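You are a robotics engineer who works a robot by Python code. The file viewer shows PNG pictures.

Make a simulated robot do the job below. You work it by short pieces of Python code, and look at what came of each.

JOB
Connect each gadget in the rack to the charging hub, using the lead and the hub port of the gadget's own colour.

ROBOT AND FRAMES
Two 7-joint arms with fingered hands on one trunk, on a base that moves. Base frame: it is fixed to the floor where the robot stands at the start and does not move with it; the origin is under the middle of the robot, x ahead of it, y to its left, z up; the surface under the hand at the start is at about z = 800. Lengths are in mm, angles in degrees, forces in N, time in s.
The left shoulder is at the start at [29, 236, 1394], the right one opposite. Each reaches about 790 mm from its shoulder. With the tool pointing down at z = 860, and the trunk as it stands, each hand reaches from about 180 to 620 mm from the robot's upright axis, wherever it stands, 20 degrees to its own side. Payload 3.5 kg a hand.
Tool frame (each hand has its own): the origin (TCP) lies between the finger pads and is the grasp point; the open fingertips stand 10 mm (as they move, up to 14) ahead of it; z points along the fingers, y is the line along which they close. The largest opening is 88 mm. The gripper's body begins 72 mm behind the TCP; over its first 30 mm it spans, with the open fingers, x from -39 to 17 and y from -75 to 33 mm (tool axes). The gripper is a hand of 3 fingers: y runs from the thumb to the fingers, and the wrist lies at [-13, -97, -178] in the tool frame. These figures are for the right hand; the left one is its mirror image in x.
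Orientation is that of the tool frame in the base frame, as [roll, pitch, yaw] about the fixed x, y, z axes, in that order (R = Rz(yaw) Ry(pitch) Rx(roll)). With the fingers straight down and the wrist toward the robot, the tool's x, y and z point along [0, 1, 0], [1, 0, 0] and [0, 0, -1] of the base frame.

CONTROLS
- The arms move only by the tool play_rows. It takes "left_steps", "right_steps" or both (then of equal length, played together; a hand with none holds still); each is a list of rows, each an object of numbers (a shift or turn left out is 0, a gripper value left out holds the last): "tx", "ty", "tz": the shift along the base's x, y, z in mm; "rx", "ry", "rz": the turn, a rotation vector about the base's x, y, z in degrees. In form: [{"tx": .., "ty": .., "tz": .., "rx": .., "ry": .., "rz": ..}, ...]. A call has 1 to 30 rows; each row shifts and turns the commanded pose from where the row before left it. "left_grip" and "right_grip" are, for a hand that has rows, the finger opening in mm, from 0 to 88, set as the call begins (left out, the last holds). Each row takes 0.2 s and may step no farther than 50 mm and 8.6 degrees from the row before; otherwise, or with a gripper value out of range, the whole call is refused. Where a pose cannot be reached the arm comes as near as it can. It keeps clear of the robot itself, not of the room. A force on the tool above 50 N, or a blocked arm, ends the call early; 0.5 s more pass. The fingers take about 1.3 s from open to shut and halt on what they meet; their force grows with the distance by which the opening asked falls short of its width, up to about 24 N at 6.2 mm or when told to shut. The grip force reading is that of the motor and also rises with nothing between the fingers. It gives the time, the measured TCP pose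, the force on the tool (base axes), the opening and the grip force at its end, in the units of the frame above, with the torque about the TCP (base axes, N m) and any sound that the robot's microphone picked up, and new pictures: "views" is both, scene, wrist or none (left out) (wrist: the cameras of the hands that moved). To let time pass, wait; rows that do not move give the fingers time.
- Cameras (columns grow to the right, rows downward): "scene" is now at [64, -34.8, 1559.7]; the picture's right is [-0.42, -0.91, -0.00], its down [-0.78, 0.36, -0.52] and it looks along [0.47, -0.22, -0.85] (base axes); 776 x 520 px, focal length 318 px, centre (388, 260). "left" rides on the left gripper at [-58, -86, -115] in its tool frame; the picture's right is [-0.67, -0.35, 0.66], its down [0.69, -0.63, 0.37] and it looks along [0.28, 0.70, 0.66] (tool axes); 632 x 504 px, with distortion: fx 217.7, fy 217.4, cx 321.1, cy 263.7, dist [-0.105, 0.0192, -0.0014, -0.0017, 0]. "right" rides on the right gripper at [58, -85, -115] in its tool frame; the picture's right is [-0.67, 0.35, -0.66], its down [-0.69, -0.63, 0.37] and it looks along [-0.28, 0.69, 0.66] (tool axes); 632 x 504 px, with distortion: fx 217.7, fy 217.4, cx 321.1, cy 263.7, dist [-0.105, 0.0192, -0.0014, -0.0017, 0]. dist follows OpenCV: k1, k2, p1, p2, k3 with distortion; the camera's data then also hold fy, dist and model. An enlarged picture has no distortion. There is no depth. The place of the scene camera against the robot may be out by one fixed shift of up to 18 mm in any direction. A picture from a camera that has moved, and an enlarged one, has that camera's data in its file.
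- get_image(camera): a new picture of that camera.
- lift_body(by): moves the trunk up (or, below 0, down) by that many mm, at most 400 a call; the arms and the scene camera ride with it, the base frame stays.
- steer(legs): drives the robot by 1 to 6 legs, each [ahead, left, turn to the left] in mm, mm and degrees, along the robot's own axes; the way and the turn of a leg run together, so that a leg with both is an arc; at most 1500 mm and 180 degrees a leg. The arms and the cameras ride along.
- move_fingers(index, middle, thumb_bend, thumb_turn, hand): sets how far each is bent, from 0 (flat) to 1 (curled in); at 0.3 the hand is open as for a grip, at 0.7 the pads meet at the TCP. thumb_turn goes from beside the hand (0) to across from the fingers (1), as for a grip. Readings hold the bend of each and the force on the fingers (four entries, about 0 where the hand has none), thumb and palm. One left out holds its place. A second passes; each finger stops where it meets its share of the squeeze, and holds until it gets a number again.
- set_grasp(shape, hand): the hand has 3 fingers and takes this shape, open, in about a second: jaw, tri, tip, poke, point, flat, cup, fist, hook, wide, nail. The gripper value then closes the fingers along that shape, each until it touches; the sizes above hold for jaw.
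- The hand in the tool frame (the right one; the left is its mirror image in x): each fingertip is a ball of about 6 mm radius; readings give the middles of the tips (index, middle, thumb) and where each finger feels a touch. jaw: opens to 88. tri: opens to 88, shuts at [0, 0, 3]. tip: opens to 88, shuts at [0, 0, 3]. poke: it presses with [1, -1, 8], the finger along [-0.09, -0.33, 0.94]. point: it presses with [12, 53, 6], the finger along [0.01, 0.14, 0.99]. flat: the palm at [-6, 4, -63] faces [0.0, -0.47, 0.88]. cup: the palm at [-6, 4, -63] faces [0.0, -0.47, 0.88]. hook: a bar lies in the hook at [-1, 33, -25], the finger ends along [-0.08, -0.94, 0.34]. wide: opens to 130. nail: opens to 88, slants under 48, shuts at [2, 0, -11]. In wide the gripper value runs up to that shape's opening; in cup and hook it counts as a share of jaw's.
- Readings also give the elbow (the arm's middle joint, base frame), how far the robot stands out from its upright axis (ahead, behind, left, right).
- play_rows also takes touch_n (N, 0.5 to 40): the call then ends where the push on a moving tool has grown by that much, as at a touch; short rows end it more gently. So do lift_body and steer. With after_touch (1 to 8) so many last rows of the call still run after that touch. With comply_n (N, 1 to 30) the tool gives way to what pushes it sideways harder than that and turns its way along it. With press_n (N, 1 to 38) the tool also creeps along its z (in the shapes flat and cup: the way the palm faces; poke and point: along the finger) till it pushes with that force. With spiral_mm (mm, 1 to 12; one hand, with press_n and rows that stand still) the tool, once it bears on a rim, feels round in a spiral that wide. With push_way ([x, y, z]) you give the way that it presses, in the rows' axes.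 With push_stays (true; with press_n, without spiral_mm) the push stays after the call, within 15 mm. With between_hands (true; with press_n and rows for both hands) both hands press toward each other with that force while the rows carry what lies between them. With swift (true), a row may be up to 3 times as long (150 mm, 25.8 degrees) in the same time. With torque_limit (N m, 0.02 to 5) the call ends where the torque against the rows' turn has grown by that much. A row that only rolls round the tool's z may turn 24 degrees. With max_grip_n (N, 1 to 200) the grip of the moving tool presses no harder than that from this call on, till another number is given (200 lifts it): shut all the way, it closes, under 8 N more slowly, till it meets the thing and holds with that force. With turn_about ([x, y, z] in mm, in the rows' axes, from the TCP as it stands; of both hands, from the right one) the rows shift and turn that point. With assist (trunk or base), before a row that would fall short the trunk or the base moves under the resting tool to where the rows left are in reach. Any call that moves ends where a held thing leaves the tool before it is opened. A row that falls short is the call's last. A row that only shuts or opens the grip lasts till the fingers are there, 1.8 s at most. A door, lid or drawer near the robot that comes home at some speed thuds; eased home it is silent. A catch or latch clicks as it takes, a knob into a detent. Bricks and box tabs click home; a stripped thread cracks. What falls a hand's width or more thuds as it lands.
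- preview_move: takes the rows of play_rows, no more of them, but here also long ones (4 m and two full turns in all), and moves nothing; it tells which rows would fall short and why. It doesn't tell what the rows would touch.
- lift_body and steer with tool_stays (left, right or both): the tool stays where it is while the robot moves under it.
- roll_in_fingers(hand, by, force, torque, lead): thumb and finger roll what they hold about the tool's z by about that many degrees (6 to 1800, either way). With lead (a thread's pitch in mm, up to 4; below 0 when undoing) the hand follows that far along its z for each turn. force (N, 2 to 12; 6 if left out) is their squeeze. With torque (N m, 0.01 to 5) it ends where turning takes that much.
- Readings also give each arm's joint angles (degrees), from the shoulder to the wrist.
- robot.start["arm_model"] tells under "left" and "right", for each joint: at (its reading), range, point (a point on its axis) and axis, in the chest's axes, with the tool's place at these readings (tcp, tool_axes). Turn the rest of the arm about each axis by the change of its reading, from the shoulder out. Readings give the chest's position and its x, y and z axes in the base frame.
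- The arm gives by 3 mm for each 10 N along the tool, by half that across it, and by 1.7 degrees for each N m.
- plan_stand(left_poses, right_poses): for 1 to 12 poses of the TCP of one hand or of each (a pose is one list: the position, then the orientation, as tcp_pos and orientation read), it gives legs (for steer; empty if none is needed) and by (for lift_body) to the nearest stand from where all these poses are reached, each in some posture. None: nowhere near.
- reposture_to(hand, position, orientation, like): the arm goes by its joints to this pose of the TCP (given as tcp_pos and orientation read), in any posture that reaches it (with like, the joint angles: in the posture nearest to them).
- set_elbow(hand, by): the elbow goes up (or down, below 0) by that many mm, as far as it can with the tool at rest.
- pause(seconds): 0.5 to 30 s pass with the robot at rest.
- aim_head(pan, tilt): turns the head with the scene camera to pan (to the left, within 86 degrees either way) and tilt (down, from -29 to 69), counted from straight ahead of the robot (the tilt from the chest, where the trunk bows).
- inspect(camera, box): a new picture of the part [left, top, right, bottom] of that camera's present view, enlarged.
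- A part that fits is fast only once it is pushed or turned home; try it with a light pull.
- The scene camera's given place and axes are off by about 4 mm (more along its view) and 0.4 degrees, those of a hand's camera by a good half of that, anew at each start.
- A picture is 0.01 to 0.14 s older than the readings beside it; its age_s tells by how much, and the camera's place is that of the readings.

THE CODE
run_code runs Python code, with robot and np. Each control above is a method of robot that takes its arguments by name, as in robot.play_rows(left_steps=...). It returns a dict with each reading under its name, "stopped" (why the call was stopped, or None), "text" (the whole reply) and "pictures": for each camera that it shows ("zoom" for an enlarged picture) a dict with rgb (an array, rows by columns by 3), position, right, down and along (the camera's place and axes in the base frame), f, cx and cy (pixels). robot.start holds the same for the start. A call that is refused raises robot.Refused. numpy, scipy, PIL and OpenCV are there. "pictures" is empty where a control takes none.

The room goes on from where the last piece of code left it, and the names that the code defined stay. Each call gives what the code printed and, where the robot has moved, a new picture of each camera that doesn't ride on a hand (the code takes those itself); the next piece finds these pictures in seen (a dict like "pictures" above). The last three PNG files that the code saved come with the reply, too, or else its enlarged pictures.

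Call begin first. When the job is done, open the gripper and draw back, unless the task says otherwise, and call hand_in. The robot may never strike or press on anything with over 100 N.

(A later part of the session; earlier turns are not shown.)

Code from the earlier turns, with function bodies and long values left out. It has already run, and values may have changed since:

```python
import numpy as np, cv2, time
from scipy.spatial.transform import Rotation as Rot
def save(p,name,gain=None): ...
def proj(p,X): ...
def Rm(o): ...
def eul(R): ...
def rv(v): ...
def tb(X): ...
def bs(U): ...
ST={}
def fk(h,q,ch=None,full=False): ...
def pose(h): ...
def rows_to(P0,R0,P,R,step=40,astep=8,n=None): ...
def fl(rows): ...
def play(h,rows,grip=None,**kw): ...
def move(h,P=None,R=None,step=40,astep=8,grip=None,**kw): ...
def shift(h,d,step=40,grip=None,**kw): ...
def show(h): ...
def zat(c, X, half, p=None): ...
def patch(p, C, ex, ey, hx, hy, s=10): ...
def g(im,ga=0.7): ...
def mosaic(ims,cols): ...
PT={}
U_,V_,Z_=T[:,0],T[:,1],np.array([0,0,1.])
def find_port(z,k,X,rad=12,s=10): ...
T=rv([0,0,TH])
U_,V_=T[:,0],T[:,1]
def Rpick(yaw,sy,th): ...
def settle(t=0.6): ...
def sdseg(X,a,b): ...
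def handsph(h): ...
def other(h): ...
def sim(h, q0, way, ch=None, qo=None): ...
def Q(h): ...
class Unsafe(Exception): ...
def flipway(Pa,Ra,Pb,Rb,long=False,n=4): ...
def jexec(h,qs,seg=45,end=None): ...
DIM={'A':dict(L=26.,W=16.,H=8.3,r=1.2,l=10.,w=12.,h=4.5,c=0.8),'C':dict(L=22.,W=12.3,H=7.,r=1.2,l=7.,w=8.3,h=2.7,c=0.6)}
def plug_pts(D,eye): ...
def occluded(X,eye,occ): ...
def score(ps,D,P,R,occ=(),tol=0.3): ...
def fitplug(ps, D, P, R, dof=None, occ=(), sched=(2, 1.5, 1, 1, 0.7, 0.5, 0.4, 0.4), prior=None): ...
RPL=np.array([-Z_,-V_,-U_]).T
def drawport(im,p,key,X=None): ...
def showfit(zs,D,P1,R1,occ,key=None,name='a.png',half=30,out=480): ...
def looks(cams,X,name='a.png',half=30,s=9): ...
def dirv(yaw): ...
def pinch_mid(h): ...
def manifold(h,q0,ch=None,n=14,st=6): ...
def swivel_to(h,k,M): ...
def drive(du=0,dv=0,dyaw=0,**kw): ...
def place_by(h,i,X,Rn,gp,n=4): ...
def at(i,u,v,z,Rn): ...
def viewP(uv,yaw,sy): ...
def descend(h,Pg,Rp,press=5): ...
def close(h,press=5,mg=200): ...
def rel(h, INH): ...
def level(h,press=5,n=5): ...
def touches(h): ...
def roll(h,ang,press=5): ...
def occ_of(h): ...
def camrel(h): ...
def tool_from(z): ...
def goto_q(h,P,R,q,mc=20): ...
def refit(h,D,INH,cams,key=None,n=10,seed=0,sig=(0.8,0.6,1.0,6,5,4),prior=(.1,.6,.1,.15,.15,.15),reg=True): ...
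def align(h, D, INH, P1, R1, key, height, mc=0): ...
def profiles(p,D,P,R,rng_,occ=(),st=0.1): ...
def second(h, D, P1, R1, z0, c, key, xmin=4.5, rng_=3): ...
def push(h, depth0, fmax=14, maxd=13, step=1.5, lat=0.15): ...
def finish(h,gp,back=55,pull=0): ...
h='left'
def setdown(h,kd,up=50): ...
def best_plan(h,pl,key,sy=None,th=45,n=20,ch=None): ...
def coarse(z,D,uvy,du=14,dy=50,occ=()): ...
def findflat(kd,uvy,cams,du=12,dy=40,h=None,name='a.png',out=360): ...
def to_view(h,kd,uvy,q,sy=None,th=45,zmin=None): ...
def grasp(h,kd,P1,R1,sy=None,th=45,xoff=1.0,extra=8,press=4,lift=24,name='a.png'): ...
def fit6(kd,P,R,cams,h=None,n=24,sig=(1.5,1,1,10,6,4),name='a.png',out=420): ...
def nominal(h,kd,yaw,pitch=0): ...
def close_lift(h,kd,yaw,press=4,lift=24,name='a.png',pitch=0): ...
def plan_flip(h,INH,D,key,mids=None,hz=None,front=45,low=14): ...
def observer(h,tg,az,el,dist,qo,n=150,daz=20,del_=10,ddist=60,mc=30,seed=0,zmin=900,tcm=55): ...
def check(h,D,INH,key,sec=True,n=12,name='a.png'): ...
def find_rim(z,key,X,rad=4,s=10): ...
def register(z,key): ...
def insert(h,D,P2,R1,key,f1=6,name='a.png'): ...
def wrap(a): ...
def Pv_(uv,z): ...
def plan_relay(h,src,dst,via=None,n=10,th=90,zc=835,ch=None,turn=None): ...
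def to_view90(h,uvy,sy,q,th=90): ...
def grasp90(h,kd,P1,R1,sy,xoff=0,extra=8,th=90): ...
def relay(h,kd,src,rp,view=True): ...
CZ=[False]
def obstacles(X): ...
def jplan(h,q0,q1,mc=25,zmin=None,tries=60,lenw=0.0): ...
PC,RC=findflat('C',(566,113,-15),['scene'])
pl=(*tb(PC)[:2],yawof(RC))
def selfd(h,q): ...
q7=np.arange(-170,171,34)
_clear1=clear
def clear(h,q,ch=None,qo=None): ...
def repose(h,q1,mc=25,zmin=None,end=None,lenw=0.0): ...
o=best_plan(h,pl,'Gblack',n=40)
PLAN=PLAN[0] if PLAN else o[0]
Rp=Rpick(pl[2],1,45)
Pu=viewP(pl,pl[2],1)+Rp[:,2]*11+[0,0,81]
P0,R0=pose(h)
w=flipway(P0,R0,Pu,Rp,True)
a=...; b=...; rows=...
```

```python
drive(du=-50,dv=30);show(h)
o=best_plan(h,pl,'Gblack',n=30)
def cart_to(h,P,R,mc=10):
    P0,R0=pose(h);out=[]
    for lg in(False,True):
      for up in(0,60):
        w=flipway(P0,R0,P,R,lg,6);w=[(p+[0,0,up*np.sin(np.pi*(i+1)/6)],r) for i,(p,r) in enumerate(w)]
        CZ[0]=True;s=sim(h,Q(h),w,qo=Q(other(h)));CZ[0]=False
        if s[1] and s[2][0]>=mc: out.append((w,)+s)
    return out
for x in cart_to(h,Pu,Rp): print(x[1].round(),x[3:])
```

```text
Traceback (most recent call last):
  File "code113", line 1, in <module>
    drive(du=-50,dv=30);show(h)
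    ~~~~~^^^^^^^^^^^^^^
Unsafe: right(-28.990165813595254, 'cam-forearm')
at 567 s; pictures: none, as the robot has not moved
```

```python
c=[]
for P in([640,-280,1010],[620,-260,1000],[660,-300,1020]):
  for tl in(25,45):
    for yw in(0,15,30):
        R=T@rv([0,0,yw])@rv([0,-tl,0])@Rm([180,0,90]);q,ok,w,jm=sim('right',Q('right'),[(bs(P),R)],qo=Q('left'))
        if ok: c.append((clear('right',q)[0],P,tl,yw,q.round(),clear('right',q),w,R))
c.sort(key=lambda x:-x[0])
for x in c[:4]: print(x[1:7])
```

```text
([660, -300, 1020], 25, 0, array([ 25., -12.,  26., 119.,  31., -90.,   3.]), (12.38357519423306, 'elbow-trunk'), (-20.415652902308274, 'cam-forearm'))
([640, -280, 1010], 25, 15, array([  24.,  -12.,   30.,  120.,   50., -100.,   -7.]), (5.216282440960768, 'cam-forearm'), (-20.488110965802917, 'cam-forearm'))
([660, -300, 1020], 25, 15, array([  28.,   -8.,   33.,  115.,   52., -100.,   -6.]), (4.832927572868925, 'cam-forearm'), (-20.524725194064203, 'cam-forearm'))
([640, -280, 1010], 45, 30, array([ 24., -14.,  45., 112.,  81., -98., -33.]), (-6.654280302418677, 'cam-forearm'), (-24.96347218295619, 'cam-forearm'))
at 567 s; pictures: none, as the robot has not moved
```

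```python
c=[]
for P in([660,-270,1000],[690,-300,1000],[690,-260,1010]):
  for tl in(0,15):
    for yw in(-30,-15,0):
        R=T@rv([0,0,yw])@rv([0,-tl,0])@Rm([180,0,90]);q,ok,w,jm=sim('right',Q('right'),[(bs(P),R)],qo=Q('left'))
        if ok: c.append((clear('right',q)[0],P,tl,yw,q.round(),clear('right',q),w,R))
c.sort(key=lambda x:-x[0])
for x in c[:3]: print(x[1:7])
x=c[0];move('right',bs(x[1]),x[7]);show('right');RPARK=(bs(x[1]),x[7],Q('right'))
drive(du=-50,dv=30);show(h)
o=best_plan(h,pl,'Gblack',n=30)
def cart_to(h,P,R,mc=10):
    P0,R0=pose(h);out=[]
    for lg in(False,True):
      for up in(0,60):
        w=flipway(P0,R0,P,R,lg,6);w=[(p+[0,0,up*np.sin(np.pi*(i+1)/6)],r) for i,(p,r) in enumerate(w)]
        CZ[0]=True;s=sim(h,Q(h),w,qo=Q(other(h)));CZ[0]=False
        if s[1] and s[2][0]>=mc: out.append((w,s[0],s[2],s[3],lg))
    return out
for x in cart_to(h,Pu,Rp): print(x[1].round(),x[2:])
```

```text
([690, -260, 1010], 0, -30, array([  43.,  -11.,   18.,   98.,    7., -117.,   53.]), (35.75274417670266, 'cam-forearm'), (-17.820347282253444, 'cam-forearm'))
([690, -300, 1000], 0, -30, array([  41.,   -7.,   21.,   98.,   10., -115.,   49.]), (34.2559161782339, 'cam-forearm'), (-18.252933997012498, 'cam-forearm'))
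([660, -270, 1000], 0, -30, array([  37.,  -13.,   17.,  105.,    8., -118.,   51.]), (33.193383245228645, 'cam-forearm'), (-18.358409196629644, 'cam-forearm'))
right tb [ 689.56 -258.62 1009.9 ] z [-0. -0. -1.] y [ 0.87 -0.5  -0.  ] F [0.0, -0.7, -0.1] w 15.7 ff [0.0, 0.0, 0.0, 0.0, 0.0, 0.0] q [  40.   10.   -4.   98.   38. -130.   83.] elb [ 371. -294. 1020.]
base [89.66  8.5 ] -0.7999999999999972 None
left tb [472.75 165.49 993.7 ] z [ 0.47 -0.88 -0.13] y [-0.64 -0.43  0.63] F [0.7, -0.3, 0.1] w 22.1 ff [0.0, 0.0, 0.1, 0.1, 0.0, 0.0] q [  78.   59. -134.   93.   16.  105.  -72.] elb [ 372.  439. 1231.]
False [ 53.  28. -85.  98. 136. 132. -50.] [  64.   53.  -68.   62.  135.  -35. -103.] ((26.195435821525052, 'knuckle-table'), (43.14997508094066, 'thumb-Gblack'), 18)
True [  93.   13. -132.   97.   78. -100. -109.] [  64.   53.  -68.   62.  135.  -35. -103.] ((26.193938812470037, 'knuckle-table'), (25.563045262447304, 'cam-forearm'), 13)
[ 50.  34. -79. 111. 125. 145. -65.] ((19.34391047247152, 'wrist-table'), np.float64(13.399577773840946), False)
[ 49.  34. -77. 111. 123. 145. -67.] ((42.18694667688561, 'wrist-trunk'), np.float64(9.064539201916347), False)
[ 110.    6. -144.  110. -148.   85.   31.] ((26.36085284029818, 'cam-forearm'), np.float64(3.0), True)
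[ 110.    6. -144.  110. -148.   85.   31.] ((26.36086734086885, 'cam-forearm'), np.float64(3.0), True)
at 571 s; pictures: scene
```

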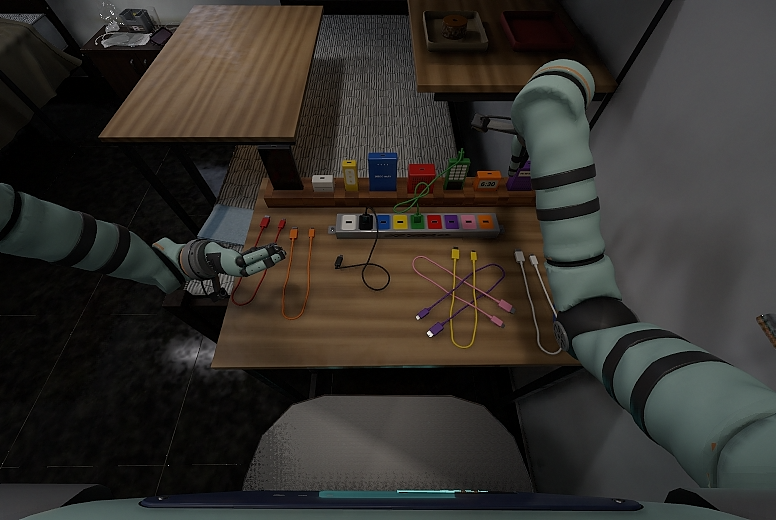

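```python
def run_way(h,way,mc=8,step=25,astep=7,chunk=None,**kw):
    c0=clear(h,Q(h),qo=Q(other(h)))[0];mc=min(mc,c0-1)
    q,ok,w,jm=sim(h,Q(h),way,qo=Q(other(h)))
    if not ok or w[0]<mc: raise Unsafe(str((ok,w,q.round())))
    P0,R0=pose(h);rows=[];ps=[]
    for P,R in way:
        rr=rows_to(P0,R0,P,R,step,astep);rows+=rr;w_=Rot.from_matrix(R@R0.T).as_rotvec(degrees=True)
        ps+=[(P0+(P-P0)*(i+1)/len(rr),rv(w_*(i+1)/len(rr))@R0) for i in range(len(rr))];P0,R0=P,R
    chunk=chunk or (4 if h=='right' else 10)
    for i in range(0,len(rows),chunk):
        if i:
            q,ok,w,jm=sim(h,Q(h),ps[i:i+chunk],qo=Q(other(h)))
            lim=min(mc,-15) if w[1]=='cam-forearm' else (max(mc,14) if ('rail' in w[1] or 'wall' in w[1]) and c0>16 else mc)
            if not ok or w[0]<lim: raise Unsafe('midway %d/%d '%(i,len(rows))+str((ok,w,q.round())))
        r=play(h,rows[i:i+chunk],**kw)
        if r['stopped']:
            if 'touch_n' in kw: return r
            raise Unsafe(r['stopped'])
        e=np.linalg.norm(pose(h)[0]-ps[min(i+chunk,len(rows))-1][0])
        if e>8: raise Unsafe('fell short %.0f'%e)
    return r
def go(h,P=None,R=None,mc=8,step=40,astep=8,**kw):
    P0,R0=pose(h);return run_way(h,[(P0 if P is None else np.array(P,float),R0 if R is None else R)],mc,step,astep,**kw)
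def goto_q(h,P,R,q,mc=15,tol=35):
    c=[x for x in cart_to(h,P,R,min(mc,clear(h,Q(h),qo=Q(other(h)))[0]-1))]
    for x in sorted(c,key=lambda x:-min(x[2][0],30)+x[4]*10):
        M=manifold(h,x[1]);k,qq=min(M,key=lambda m:np.abs(m[1]-q).max())
        if np.abs(qq-q).max()<15 and all(clear(h,m[1],qo=Q(other(h)))[0]>mc for m in M if 0<=m[0]<=k or k<=m[0]<=0):
            run_way(h,x[0],mc=5,step=40,astep=8)
            M=manifold(h,Q(h));k,qq=min(M,key=lambda m:np.abs(m[1]-q).max())
            if np.abs(Q(h)-q).max()>10:
                try: swivel_to(h,k,M)
                except robot.Refused as e: print('swivel refused')
            return
    return repose(h,q,mc=mc+10,end=(P,R))
PLAN=o[0]
to_view(h,'C',pl,PLAN[2]);show(h)
PC,RC=findflat('C',pl,[h],du=5,dy=16,h=h,name='b.png')
D=DIM['C'];INH=grasp(h,'C',PC,RC,th=43,xoff=2.0)
```

```text
left tb [545.54 136.86 836.6 ] z [ 0.68 -0.17 -0.71] y [ 0.24  0.97 -0.  ] F [0.5, -0.7, 0.1] w 22.1 ff [0.0, 0.0, 0.0, 0.0, 0.0, 0.0] q [ 47.  31. -85. 100. 133. 128. -47.] elb [ 349.  343. 1055.]
found C [565.04 110.92] -13.6 [0.9 0.9 0.9]
STOP stopped in row 9 (left hand): the force on the tool changed by as much as was asked; the commanded pose now lies on the row's line, as far along as the tool got
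tips [569.05 124.72 808.39 560.74  94.11 808.74] F [-0.68  0.44  1.69] [0.0, 3.8, 0.0, 0.1, 0.0, 0.2]
 touches [None, [550.1, 114.6, 806.8], None]
closed [568.25 120.7  806.92 561.52 100.15 808.52] 11.0 [11.4, 0.2, 0.0, 0.0, 7.3, 0.0]
fit [0.95 0.94 0.94] [0.93] moved [ 0.98 -0.47  1.53] [ -7.8 -14.4   1. ] tips [[-0.3, 10.8, -0.1], [-1.7, -10.4, 0.4]] reg []
 w 9.2 9.8
at 600 s; pictures: scene, b.png, a.png
```

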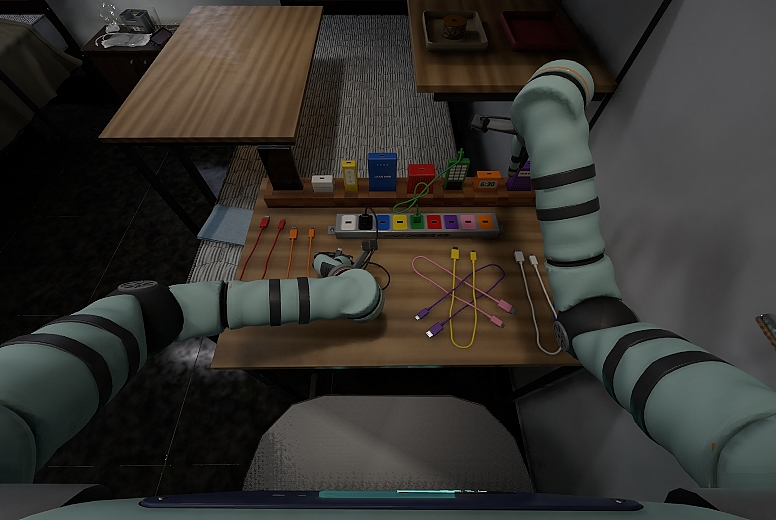

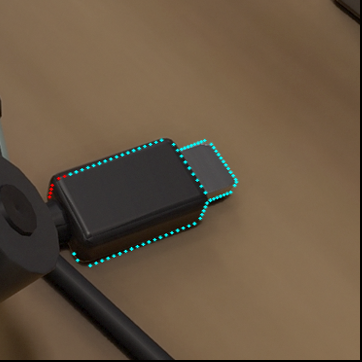

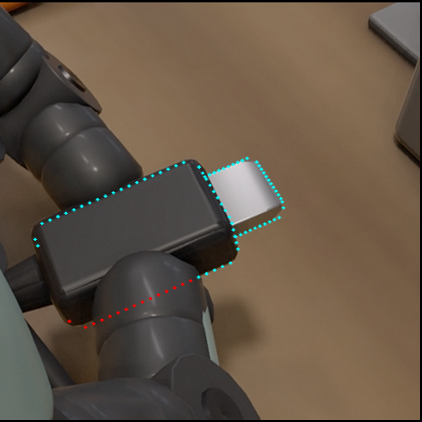

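```python
fp=plan_flip(h,INH,D,'Gblack',mids=[[620,170,980],[640,200,1000],[600,150,960]],hz=880,front=40,low=16)
run_way(h,fp[0][2][:-1],step=15,astep=6);settle();show(h)
INH,P1,R1,zs,occ=refit(h,D,INH,[h],'Gblack',n=24,sig=(1,.6,1.5,12,8,8),prior=(.1,.6,.1,.04,.04,.04),reg=False)
showfit(zs,D,P1,R1,occ,'Gblack',out=420,half=30)
```

```text
7.502432131458306 False (array([  91.,   43., -142.,   58.,   63.,   46.,  -35.]), (23.980875549295988, 'thumb-Gblack'), 4)
6.0 False (array([  92.,   43., -143.,   58.,   64.,   46.,  -35.]), (23.98073330165782, 'thumb-Gblack'), 3)
4.0 False (array([  92.,   43., -143.,   58.,   64.,   46.,  -35.]), (23.980733752246458, 'thumb-Gblack'), 3)
left tb [731.83 246.93 993.7 ] z [ 0.84 -0.06 -0.54] y [-0.07 -1.    0.  ] F [-0.5, 0.6, -0.2] w 8.7 ff [9.8, 0.1, 0.1, 0.0, 9.7, 0.0] q [  92.   59. -126.   78.   58.   30.  -38.] elb [ 385.  411. 1292.]
fit [0.73 0.71 0.71] [0.7] moved [0.04 0.76 0.37] [-16.4  -3.   -4.4] tips [[-0.2, 9.0, 2.8], [-0.6, -10.4, -3.2]] reg []
  tip-port [-39.93   1.71  16.78] ang [-16.5  -3.1  -4.3]
at 612 s; pictures: scene, a.png
```

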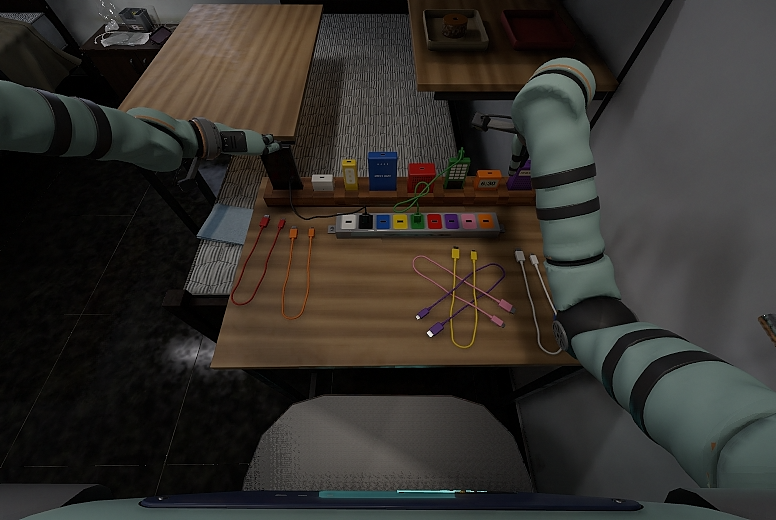

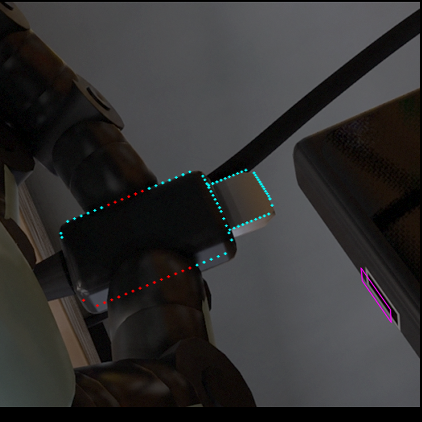

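```python
def gauto(im):
    H,W=im.shape[:2];c=im[H//5:-H//5,W//5:-W//5].max(2);p=max(np.percentile(c,90),25)
    return (255*np.clip(im/(p*1.35),0,1)**0.6).astype(np.uint8) if p<150 else g(im)
def prep(p):
    if 'lab' not in p:
        p['lab']=cv2.GaussianBlur(cv2.cvtColor(gauto(p['rgb']),cv2.COLOR_RGB2LAB).astype(np.float32)*np.float32([0.6,1.5,1.5]),(0,0),1.1)
    return p['lab']
def drawplug(p,D,P,R,occ=(),im=None):
    im=gauto(p['rgb']).copy() if im is None else im
    X,N,E,kind=plug_pts(D,(p['position']-P)@R);Xw=X@R.T+P;k=occluded(Xw,p['position'],occ)
    for uv,kk in zip(proj(p,Xw),k):
        if abs(uv).max()<5e3: cv2.circle(im,(int(uv[0]*8),int(uv[1]*8)),7,(255,0,0) if kk else (0,255,255),-1,cv2.LINE_AA,3)
    return im
def refit(h,D,INH,cams,key=None,n=10,seed=0,sig=(0.8,0.6,1.0,6,5,4),prior=(.1,.6,.1,.15,.15,.15),reg=True):
    Ph,Rh=pose(h);P0=Ph+Rh@INH[0];R0=Rh@INH[1];zs=[];regs=[]
    for c in cams:
        z=zat(c,P0+R0[:,0]*12,65 if c=='scene' else 53)
        if key and reg: z,e=register(z,key);regs.append(e)
        zs.append(z)
    occ=occ_of(h);Pt,Rt=tool_from(zs[0]);occ=[(Pt+Rt@((c-Ph)@Rh),r) for c,r in occ];Ph,Rh=Pt,Rt
    P0=Ph+Rh@INH[0];R0=Rh@INH[1];tp=Ph+np.array(ST[h+'_fingertips'])[[0,2]]@Rh.T
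    def pen(P,R):
        t=(tp-P)@R;return 0.03*max(0,abs(t[0,2]-t[1,2])-2)+0.03*max(0,abs(t[0,0]-t[1,0])-2.5)+0.04*max(0,abs(t[:,1].mean())-1.5)
    best=[];rg=np.random.default_rng(seed)
    for i in range(n):
        d=rg.normal(0,1,6)*sig*(i>0)
        P1,R1,s=fitplug(zs,D,P0+R0@d[:3],R0@rv(d[3:]),occ=occ,prior=prior,sched=(1.5,1,1,.7,.5,.4,.4) if i%2 else (.7,.7,.5,.4,.4));best.append((s-pen(P1,R1),P1,R1))
    best.sort(key=lambda x:-x[0]);s,P1,R1=best[0]
    # depth along the own camera's ray from the fingertips' middle
    d=P1-zs[0]['position'];d/=np.linalg.norm(d);t=(tp-P1)@R1;sgn=np.sign(t[0,1])
    if len(zs)==1: P1=P1+d*0.7*(t[:,1].mean()+0.7*sgn)/(d@R1[:,1])
    P1,R1,s=fitplug(zs,D,P1,R1,occ=occ,prior=(.1,2.5,.1,.15,.15,.15),sched=(.5,.4,.4,.3))
    I=((P1-Ph)@Rh,Rh.T@R1)
    print('fit',np.round([b[0] for b in best[:3]],2),[round(float(score([z],D,P1,R1,occ)),2) for z in zs],'moved',(P1-P0)@R0,eul(R0.T@R1).round(1),'tips',rel(h,I),'reg',regs)
    if key: print('  tip-port',tb(P1+R1[:,0]*(D['L']/2+D['l'])-PT[key]),'ang',eul(RPL.T@R1).round(1))
    return I,P1,R1,zs,occ
INH=(INH[0],INH[1]@rv([14,2,3]))
INH,P1,R1,zs,occ=refit(h,D,INH,[h],'Gblack',n=30,sig=(1,.6,1.5,8,6,6),prior=(.1,.6,.1,.04,.04,.04),reg=False)
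showfit(zs,D,P1,R1,occ,'Gblack',out=560,half=24)
```

```text
fit [0.9  0.87 0.75] [0.89] moved [ 0.32  0.07 -1.02] [ 4.9 -0.1 -1. ] tips [[-0.3, 9.5, 0.8], [-1.2, -10.8, 1.3]] reg []
  tip-port [-38.17   1.2   16.39] ang [ 2.3 -0.7 -2.7]
at 612 s; pictures: a.png
```

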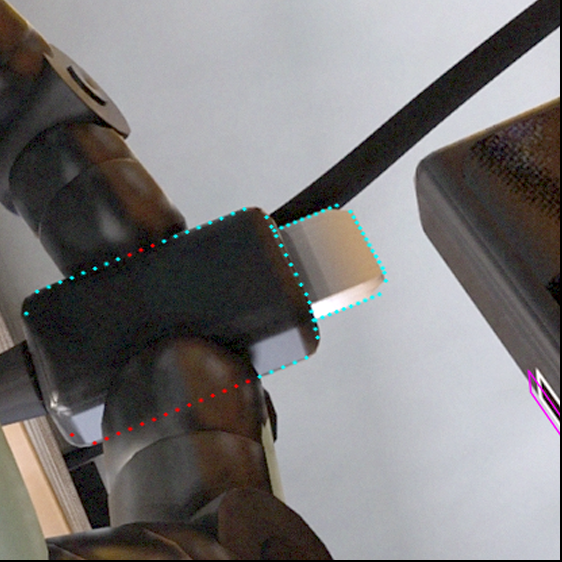

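```python
align(h,D,INH,P1,R1,'Gblack',7);show(h)
INH,P1,R1,P2=check(h,D,INH,'Gblack',sec='scene')
zs=looks([h,'scene'],PT['Gblack']+[0,0,10],'b.png',35,6)
```

```text
left tb [769.53 246.47 984.2 ] z [ 0.85 -0.05 -0.52] y [-0.03 -1.    0.05] F [0.3, -0.4, 0.3] w 8.7 ff [9.6, 0.1, 0.1, 0.0, 9.6, 0.0] q [  87.   52. -123.   64.   54.   35.  -31.] elb [ 401.  391. 1265.]
fit [0.92 0.91 0.89] [0.9] moved [ 0.03  0.17 -0.16] [-0.9 -0.2 -0. ] tips [[-0.3, 9.3, 1.1], [-1.3, -11.0, 1.3]] reg [None]
  tip-port [ 0.12 -0.88  7.79] ang [-0.6 -0.1 -0.1]
second view: score 0.41 slide -0.00 across -0.00 reg None tip-port [ 0.12 -0.88  7.79]
at 614 s; pictures: scene, a.png, b.png
```

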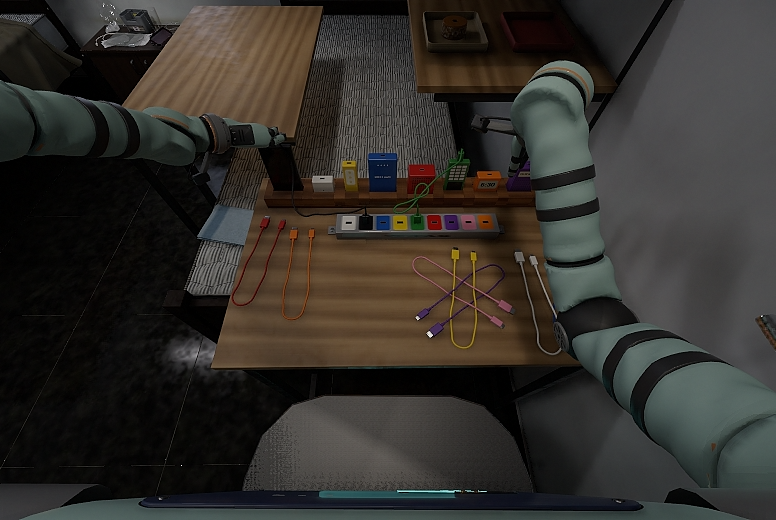

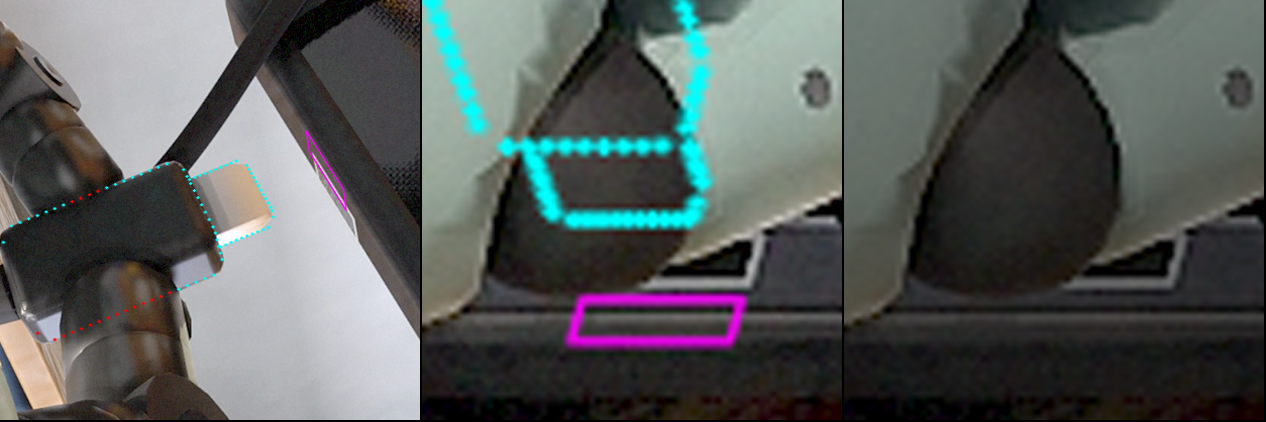

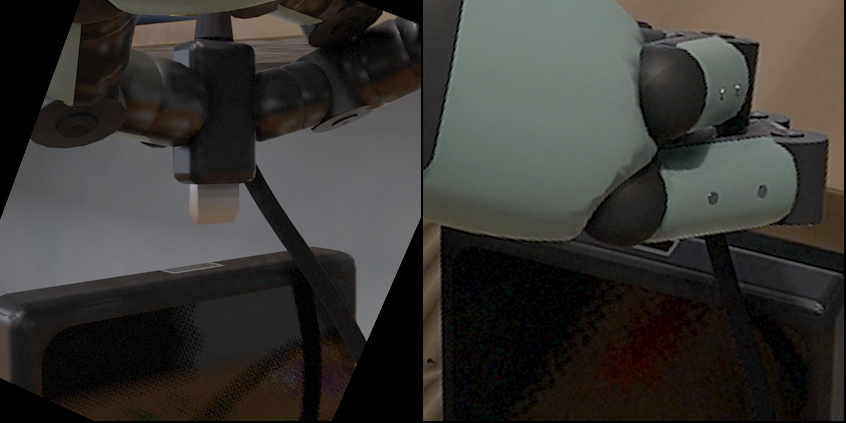

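```python
def find_any(z,key,X,el):
    f=find_port(z,key,X,rad=8 if el>18 else 16)
    if f is not None and f[2]>=0.7: return f[0],f[2]
    f=find_rim(z,key,X,rad=8 if el>18 else 14)
    return (f[0],f[1]) if f[1]>=3 else (None,f[1])
def locate(key,cams,update=True):
    rays=[]
    for c in cams:
        z=zat(c,PT[key],65 if c=='scene' else 53);d0=PT[key]-z['position'];el=np.degrees(np.arcsin(-d0[2]/np.linalg.norm(d0)))
        X,s=find_any(z,key,PT[key],el)
        if X is None: print(c,'none',s);continue
        d=X-z['position'];d/=np.linalg.norm(d);rays.append((z['position'],d))
        M=np.eye(3)-np.outer(d,d);a=M@U_;b=M@(z['position']-PT[key]);du=a@b/(a@a);print(c,'el %.0f'%el,'score %.2f'%s,'du %.2f'%du,'rest',tb(b-a*du))
    return rays
rays=locate('Gblack',[h,'right'])
z=zat(h,PT['Gblack'],53);save(cv2.resize(gauto(patch(z,PT['Gblack'],-V_,-U_,40,30,8)),None,fx=1,fy=1),'a.png')
```

```text
left el 12 score 5.05 du 5.77 rest [ 0.    0.21 -0.58]
right none 0.0
at 614 s; pictures: a.png
```

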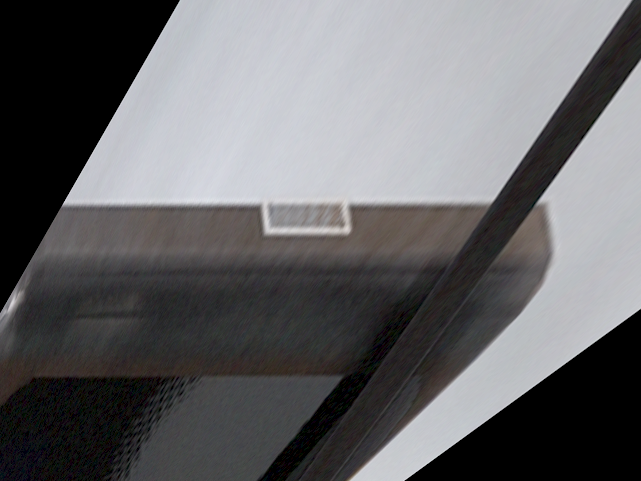

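```python
PT0={k:v.copy() for k,v in PT.items()}
PT['Gblack']=PT0['Gblack']+U_*5.8
ob=observer('right',PT['Gblack'],-95,15,330,Q('left'),n=700,daz=18,del_=10,ddist=90)
```

```text
obs [684. -33. 989.] [  62.  -13.   48.   57.   51. -126.  130.] ((79.27890957913901, 'knuckle-Gred'), -96, 19, 407)
obs [665.  -6. 976.] [ 42.  -9.  18.  72.  62. -93.  66.] ((56.490878007096526, 'cam-forearm'), -112, 21, 387)
at 614 s; pictures: none, as the robot has not moved
```

```python
try: goto_q('right',*ob[0][1:4])
except Unsafe as e: print('unsafe',e)
settle();show('right')
rays=locate('Gblack',[h,'right'])
INH,P1,R1,P2=check(h,D,INH,'Gblack')
```

```text
posture differs [  54.   -1.   18.   58.   75. -118.  140.] [  56.   -7.   31.   59.   65. -124.  137.]
posture differs [  54.   -1.   18.   58.   75. -118.  140.] [  63.  -14.   51.   59.   49. -128.  130.]
unsafe posture
right tb [685.02 -34.07 987.1 ] z [ 0.07  0.98 -0.17] y [ 0.05 -0.17 -0.98] F [0.4, 0.1, 0.2] w 15.7 ff [0.0, 0.0, 0.0, 0.1, 0.0, 0.0] q [  54.   -1.   18.   58.   75. -118.  140.] elb [ 368. -198. 1068.]
left el 12 score 4.93 du -0.16 rest [ 0.    0.2  -0.54]
right el 19 score 5.41 du -0.87 rest [ 0.   -0.24 -0.69]
fit [0.93 0.93 0.91] [0.92] moved [ 0.02  0.04 -0.06] [-0.2 -0.1 -0. ] tips [[-0.4, 9.3, 1.2], [-1.3, -11.1, 1.3]] reg [array([ 0.01, -0.19,  0.58])]
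  tip-port [-5.5  -0.86  8.25] ang [-0.8 -0.2 -0.1]
second view: score 0.76 slide -0.30 across 0.30 reg [0.86 0.17 0.72] tip-port [-5.73 -0.68  8.3 ]
at 623 s; pictures: scene, a.png
```

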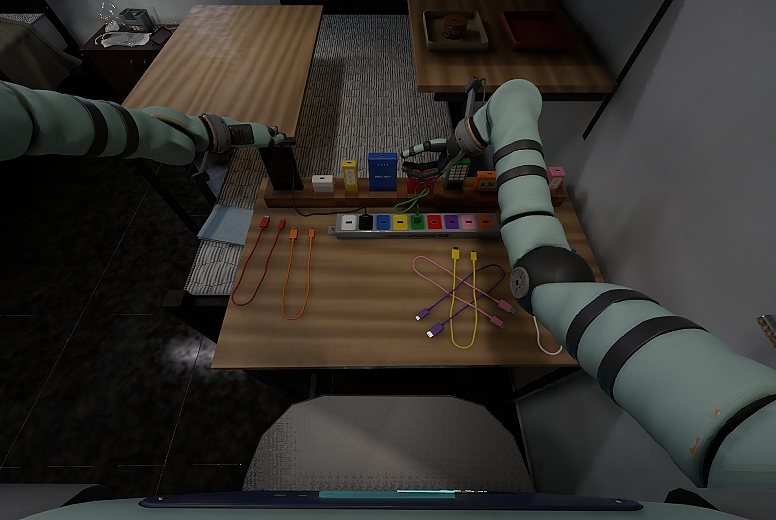

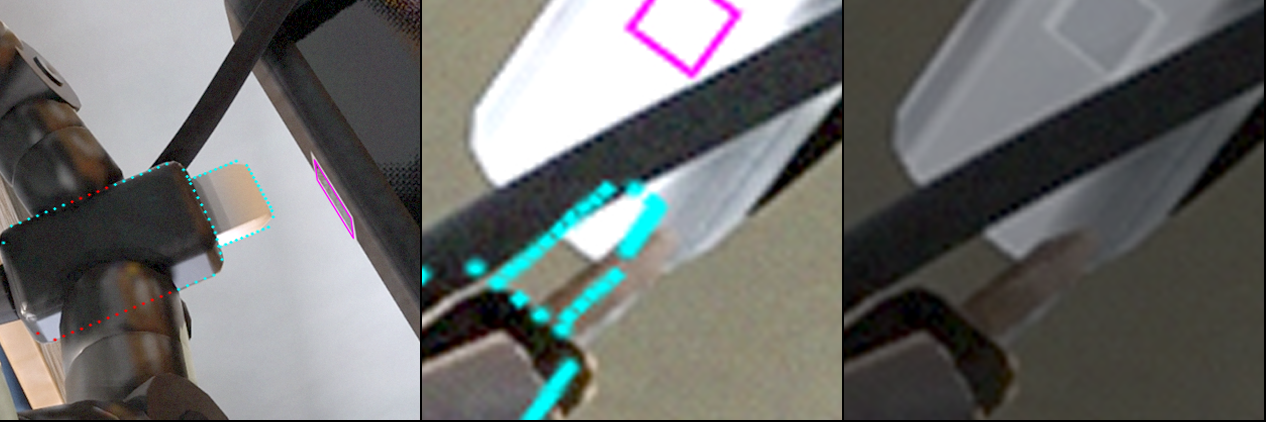

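```python
def gauto(im):
    H,W=im.shape[:2];c=im[H//5:-H//5,W//5:-W//5].max(2);p=max(np.percentile(c,99),25)
    return (255*np.clip(im/(p*1.1),0,1)**0.6).astype(np.uint8) if p<200 else g(im)
def second(h,D,P1,R1,z0,c,key,xmin=5,rng_=4.0):
    tip=P1+R1[:,0]*(D['L']/2+D['l']);z=zat(c,tip,65 if c=='scene' else 53);z,e=register(z,key);z['xmin']=xmin
    d=tip-z0['position'];d/=np.linalg.norm(d);v=tip-z['position'];v/=np.linalg.norm(v);n=np.cross(d,v);n/=np.linalg.norm(n)
    best=[]
    for s in np.arange(-rng_,rng_+.01,0.2):
        for t in np.arange(-0.9,0.91,0.3):
            o=profiles(z,D,P1+d*s+n*t,R1,0.1)
            if o is not None: best.append((np.minimum(o[4].max(1),7).mean()/7-0.01*abs(s)-0.03*abs(t),s,t))
    sc,s,t=max(best);P2=P1+d*s
    print('second view: score %.2f slide %.2f across %.2f'%(sc,s,t),'reg',e,'tip-port',tb(P2+R1[:,0]*(D['L']/2+D['l'])-PT[key]))
    im=drawport(drawplug(z,D,P2+n*t,R1),z,key);X=(tip+PT[key])/2
    ex=np.cross(v,Z_);ex/=np.linalg.norm(ex)
    return P2,patch(dict(z,rgb=im),X,ex,np.cross(v,ex),14,14,15),gauto(patch(z,X,ex,np.cross(v,ex),14,14,15))
def check(h,D,INH,key,sec=True,n=12,name='a.png'):
    INH,P1,R1,zs,occ=refit(h,D,INH,[h],key,n=n);z=zs[0]
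    im=drawport(drawplug(z,D,P1,R1,occ),z,key);X=P1+R1[:,0]*10;v=X-z['position'];v/=np.linalg.norm(v);ex=np.cross(v,Z_);ex/=np.linalg.norm(ex)
    ims=[patch(dict(z,rgb=im),X,ex,np.cross(v,ex),21,26,8)];P2=P1
    if sec:
        P2,i1,i2=second(h,D,P1,R1,z,other(h) if sec is True else sec,key);ims+=[i1,i2]
    save(np.hstack([i[:416] for i in ims]),name);return INH,P1,R1,P2
shift(h,bs([7,0,-2]),step=1.5);settle(.7)
rays=locate('Gblack',[h,'right'])
INH,P1,R1,P2=check(h,D,INH,'Gblack')
```

```text
left el 12 score 5.39 du -0.32 rest [-0.    0.08 -0.25]
right el 19 score 3.75 du -0.96 rest [ 0.   -0.25 -0.72]
fit [0.93 0.92 0.91] [0.91] moved [-0.02 -0.09  0.13] [ 1.1 -0.   0.2] tips [[-0.3, 9.4, 0.9], [-1.3, -10.9, 1.4]] reg [array([0.12, 0.04, 0.33])]
  tip-port [0.3  0.37 7.42] ang [ 0.3 -0.2  0.1]
second view: score 0.74 slide -1.20 across 0.30 reg [0.95 0.19 0.78] tip-port [-0.64  1.09  7.61]
at 625 s; pictures: scene, a.png
```

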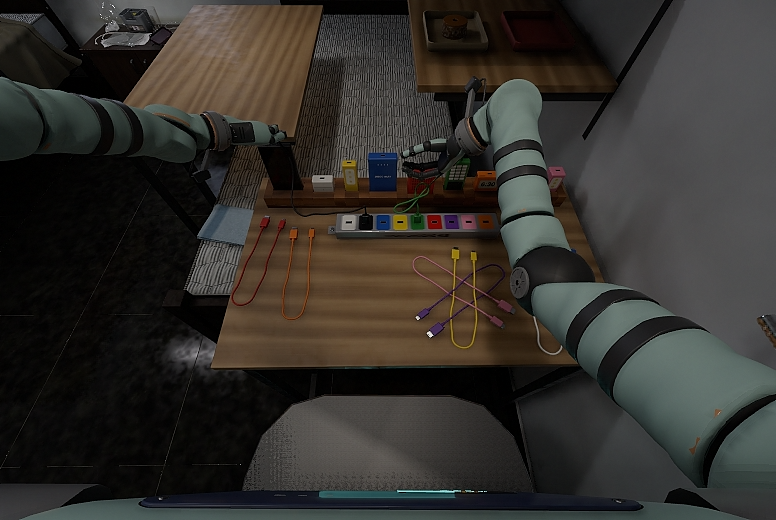

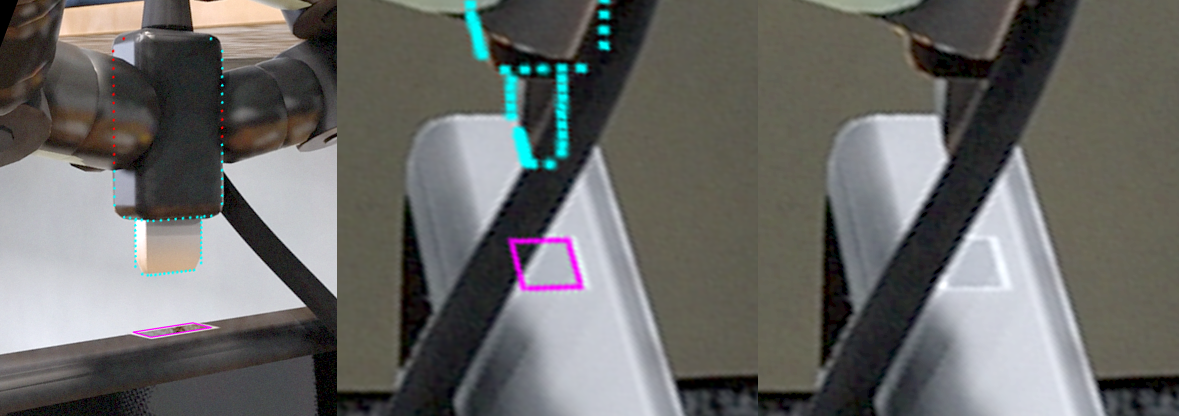

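```python
d,sn=insert(h,D,P2,R1,'Gblack',f1=4.5)
```

```text
1.2:[-0.1, 0.1, 0.5] -0.1:[-0.1, -0.2, 2.0] -1.4:[-0.1, -0.3, 2.0] -2.7:[0.1, 0.2, 2.7] -4.0:[-0.7, 0.3, 3.8] -5.3:[0.5, -0.9, 5.9] [] w 8.1 21.6
at 633 s; pictures: scene, a.png
```

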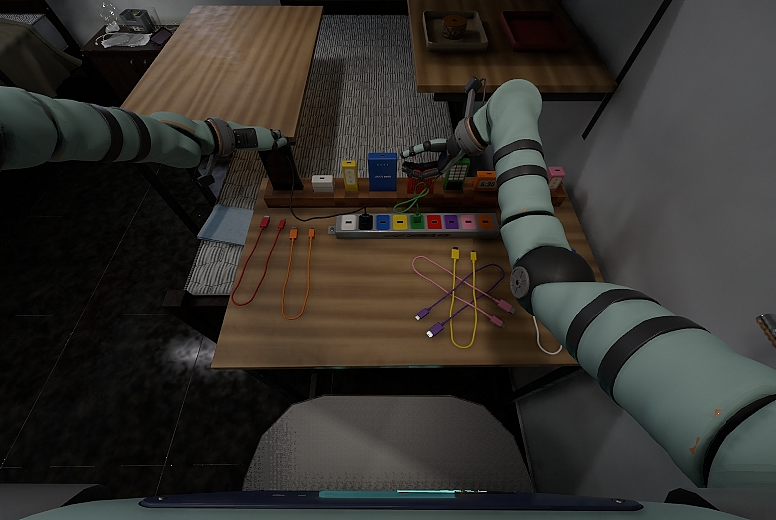

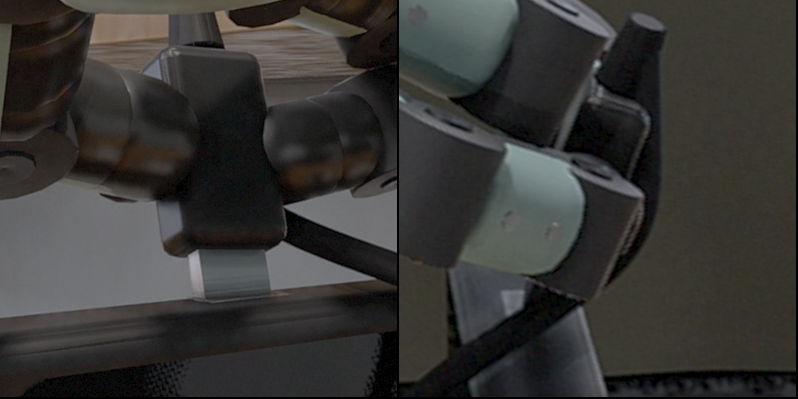

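```python
shift(h,[0,0,12],step=1.5);settle(1.0)
PT['Gblack']=PT0['Gblack'].copy()
rays=locate('Gblack',[h,'right'])
INH,P1,R1,zs,occ=refit(h,D,INH,[h],'Gblack',n=30,sig=(1,.6,1.5,6,14,6),prior=(.1,.6,.1,.04,.02,.04),reg=False)
zs=looks([h,'right'],PT['Gblack']+[0,0,10],'b.png',25,8);showfit(zs[:1],D,P1,R1,occ,'Gblack',out=400,half=24)
```

```text
left el 10 score 4.33 du -0.50 rest [ 0.    0.28 -0.9 ]
right none 2.8508877754211426
fit [0.91 0.91 0.91] [0.91] moved [ 0.43  0.24 -0.14] [  1.9 -14.7  -1. ] tips [[0.5, 8.9, 1.0], [-0.7, -10.7, 2.5]] reg []
  tip-port [ 3.42 -1.43  2.74] ang [  2.1 -14.8  -0.9]
at 636 s; pictures: scene, b.png, a.png
```

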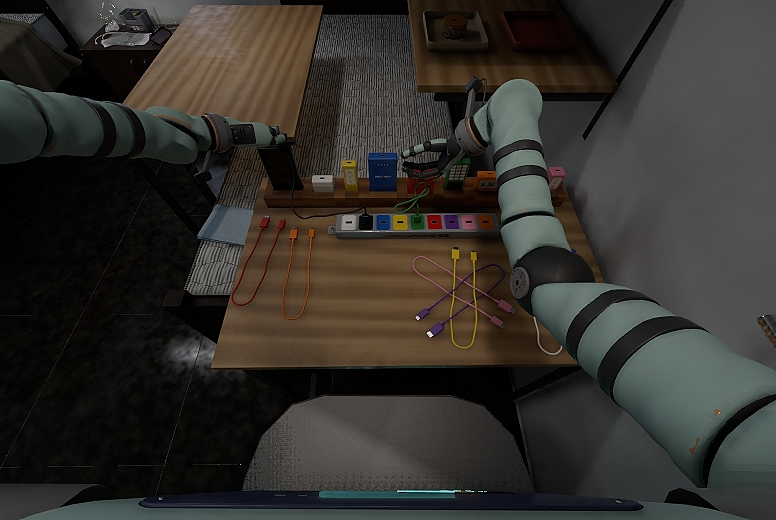

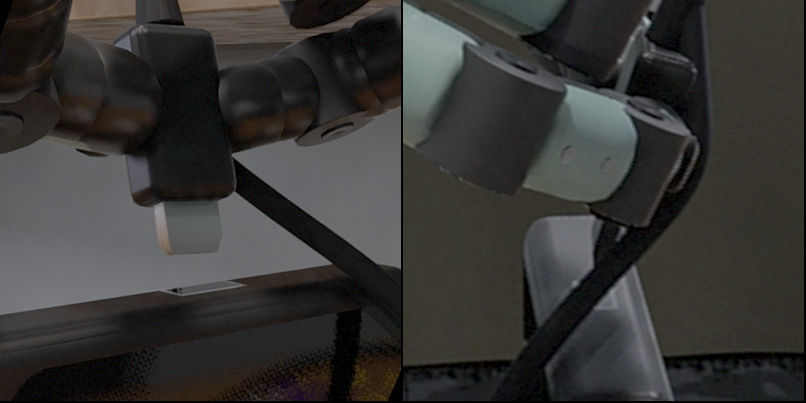

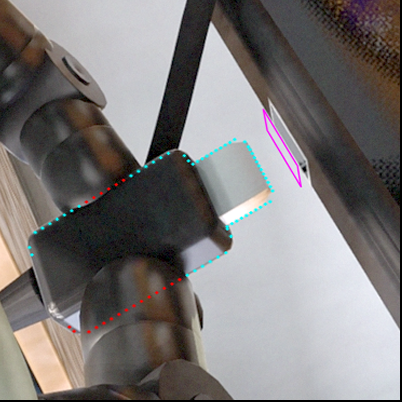

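```python
PT['Gblack']=PT0['Gblack']+U_*-0.4+V_*0.2
shift(h,[0,0,5],step=2);P1=P1+[0,0,5]
align(h,D,INH,P1,R1,'Gblack',6);show(h)
rays=locate('Gblack',['right'])
INH,P1,R1,P2=check(h,D,INH,'Gblack')
```

```text
left tb [770.24 248.34 986.9 ] z [ 0.96 -0.03 -0.29] y [-0.01 -1.    0.06] F [0.5, -0.3, 0.3] w 7.3 ff [10.3, 0.0, 0.0, 0.0, 9.8, 0.1] q [  73.   56. -103.   68.   62.   34.  -61.] elb [ 381.  423. 1216.]
right el 19 score 4.29 du -0.82 rest [ 0.   -0.84 -2.36]
fit [0.85 0.85 0.84] [0.85] moved [ 0.79 -0.18  0.25] [-1.1  0.4  0.1] tips [[-0.3, 9.1, 0.9], [-1.6, -10.6, 2.0]] reg [None]
  tip-port [ 0.49 -0.29  8.28] ang [-1.1  0.1  0.3]
second view: score 0.76 slide -3.60 across -0.90 reg None tip-port [-2.43  1.82  8.11]
at 639 s; pictures: scene, a.png
```

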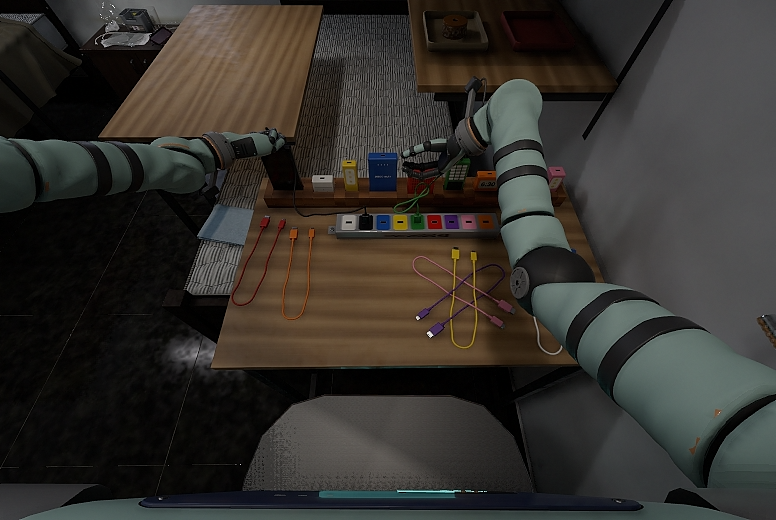

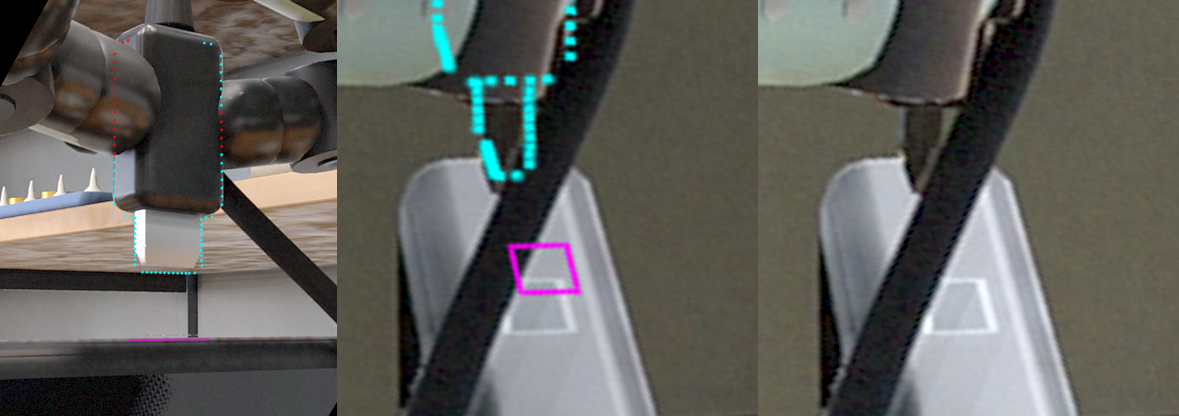

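```python
z=zat(h,PT['Gblack'],100);X=PT['Gblack'];v=X-z['position'];v/=np.linalg.norm(v);ex=np.cross(v,Z_);ex/=np.linalg.norm(ex)
im=gauto(z['rgb']).copy()
im2=patch(dict(z,rgb=im),X,ex,np.cross(v,ex),45,12,14);save(im2,'a.png')
z2=zat(h,PT['Gblack'],53);im3=gauto(patch(z2,X,ex,np.cross(v,ex),12,3,40));save(im3,'b.png')
print(tb(v),tb(ex))
for k in('Hwhite','Gwhite','Gyellow','Gblue'):
    zz=zat('right',PT[k],53);print(k,register(zz,k)[1])
for k in('Hwhite','Gwhite','Gyellow'):
    zz=zat('left',PT[k],53);print(k,register(zz,k)[1])
```

```text
[ 0.81 -0.58 -0.01] [-0.58 -0.81  0.  ]
Hwhite [1.14 1.69 1.13]
Gwhite None
Gyellow [1.61 1.36 1.96]
Gblue [1.8  1.52 1.74]
Hwhite [-0.86  1.06 -2.03]
Gwhite None
Gyellow [-0.16  0.19 -1.42]
at 639 s; pictures: a.png, b.png
```

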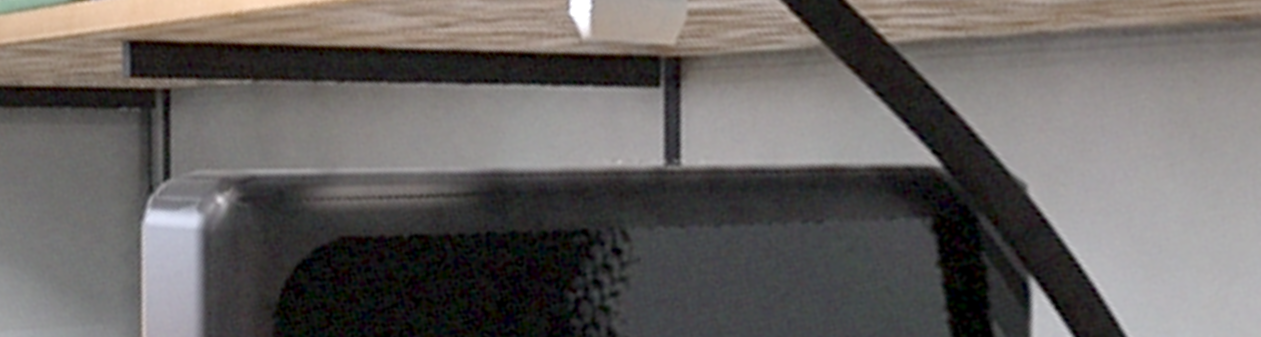

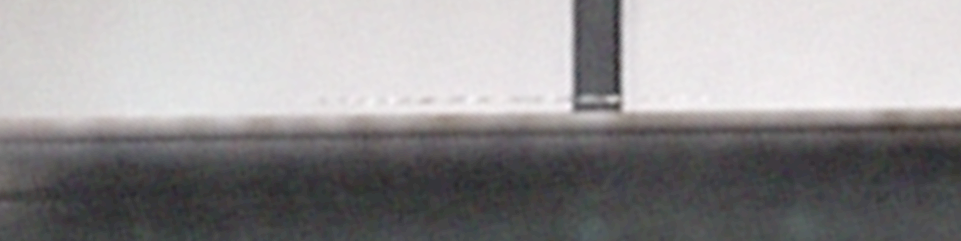

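```python
def compare(h,key,cams,half=(16,12),s=20,name='a.png',dz=3):
    ims=[]
    for c in cams:
        z=zat(c,PT[key],65 if c=='scene' else 53);X=PT[key]+[0,0,dz];v=X-z['position'];v/=np.linalg.norm(v);ex=np.cross(v,Z_);ex/=np.linalg.norm(ex)
        im=np.ascontiguousarray(gauto(patch(z,X,ex,np.cross(v,ex),half[0],half[1],s)))
        for k in range(-int(half[0]),int(half[0])+1):
            x=int((k+half[0])*s);cv2.line(im,(x,0),(x,12 if k%5==0 else 6),(255,255,0),1)
        ims.append(im);print(c,'right is',tb(ex),'view',tb(v))
    save(mosaic(ims,len(ims)),name)
shift(h,bs([2.3,-2.0,-4]),step=1.2);settle(.7)
compare(h,'Gblack',[h,'right'])
z=zat(h,PT['Gblack'],100);save(patch(dict(z,rgb=gauto(z['rgb'])),X,ex,np.cross(v,ex),45,12,14),'b.png')
```

```text
left right is [-0.59 -0.81  0.  ] view [ 0.81 -0.59  0.03]
right right is [ 1.   -0.08  0.  ] view [ 0.08  0.94 -0.32]
at 641 s; pictures: scene, a.png, b.png
```

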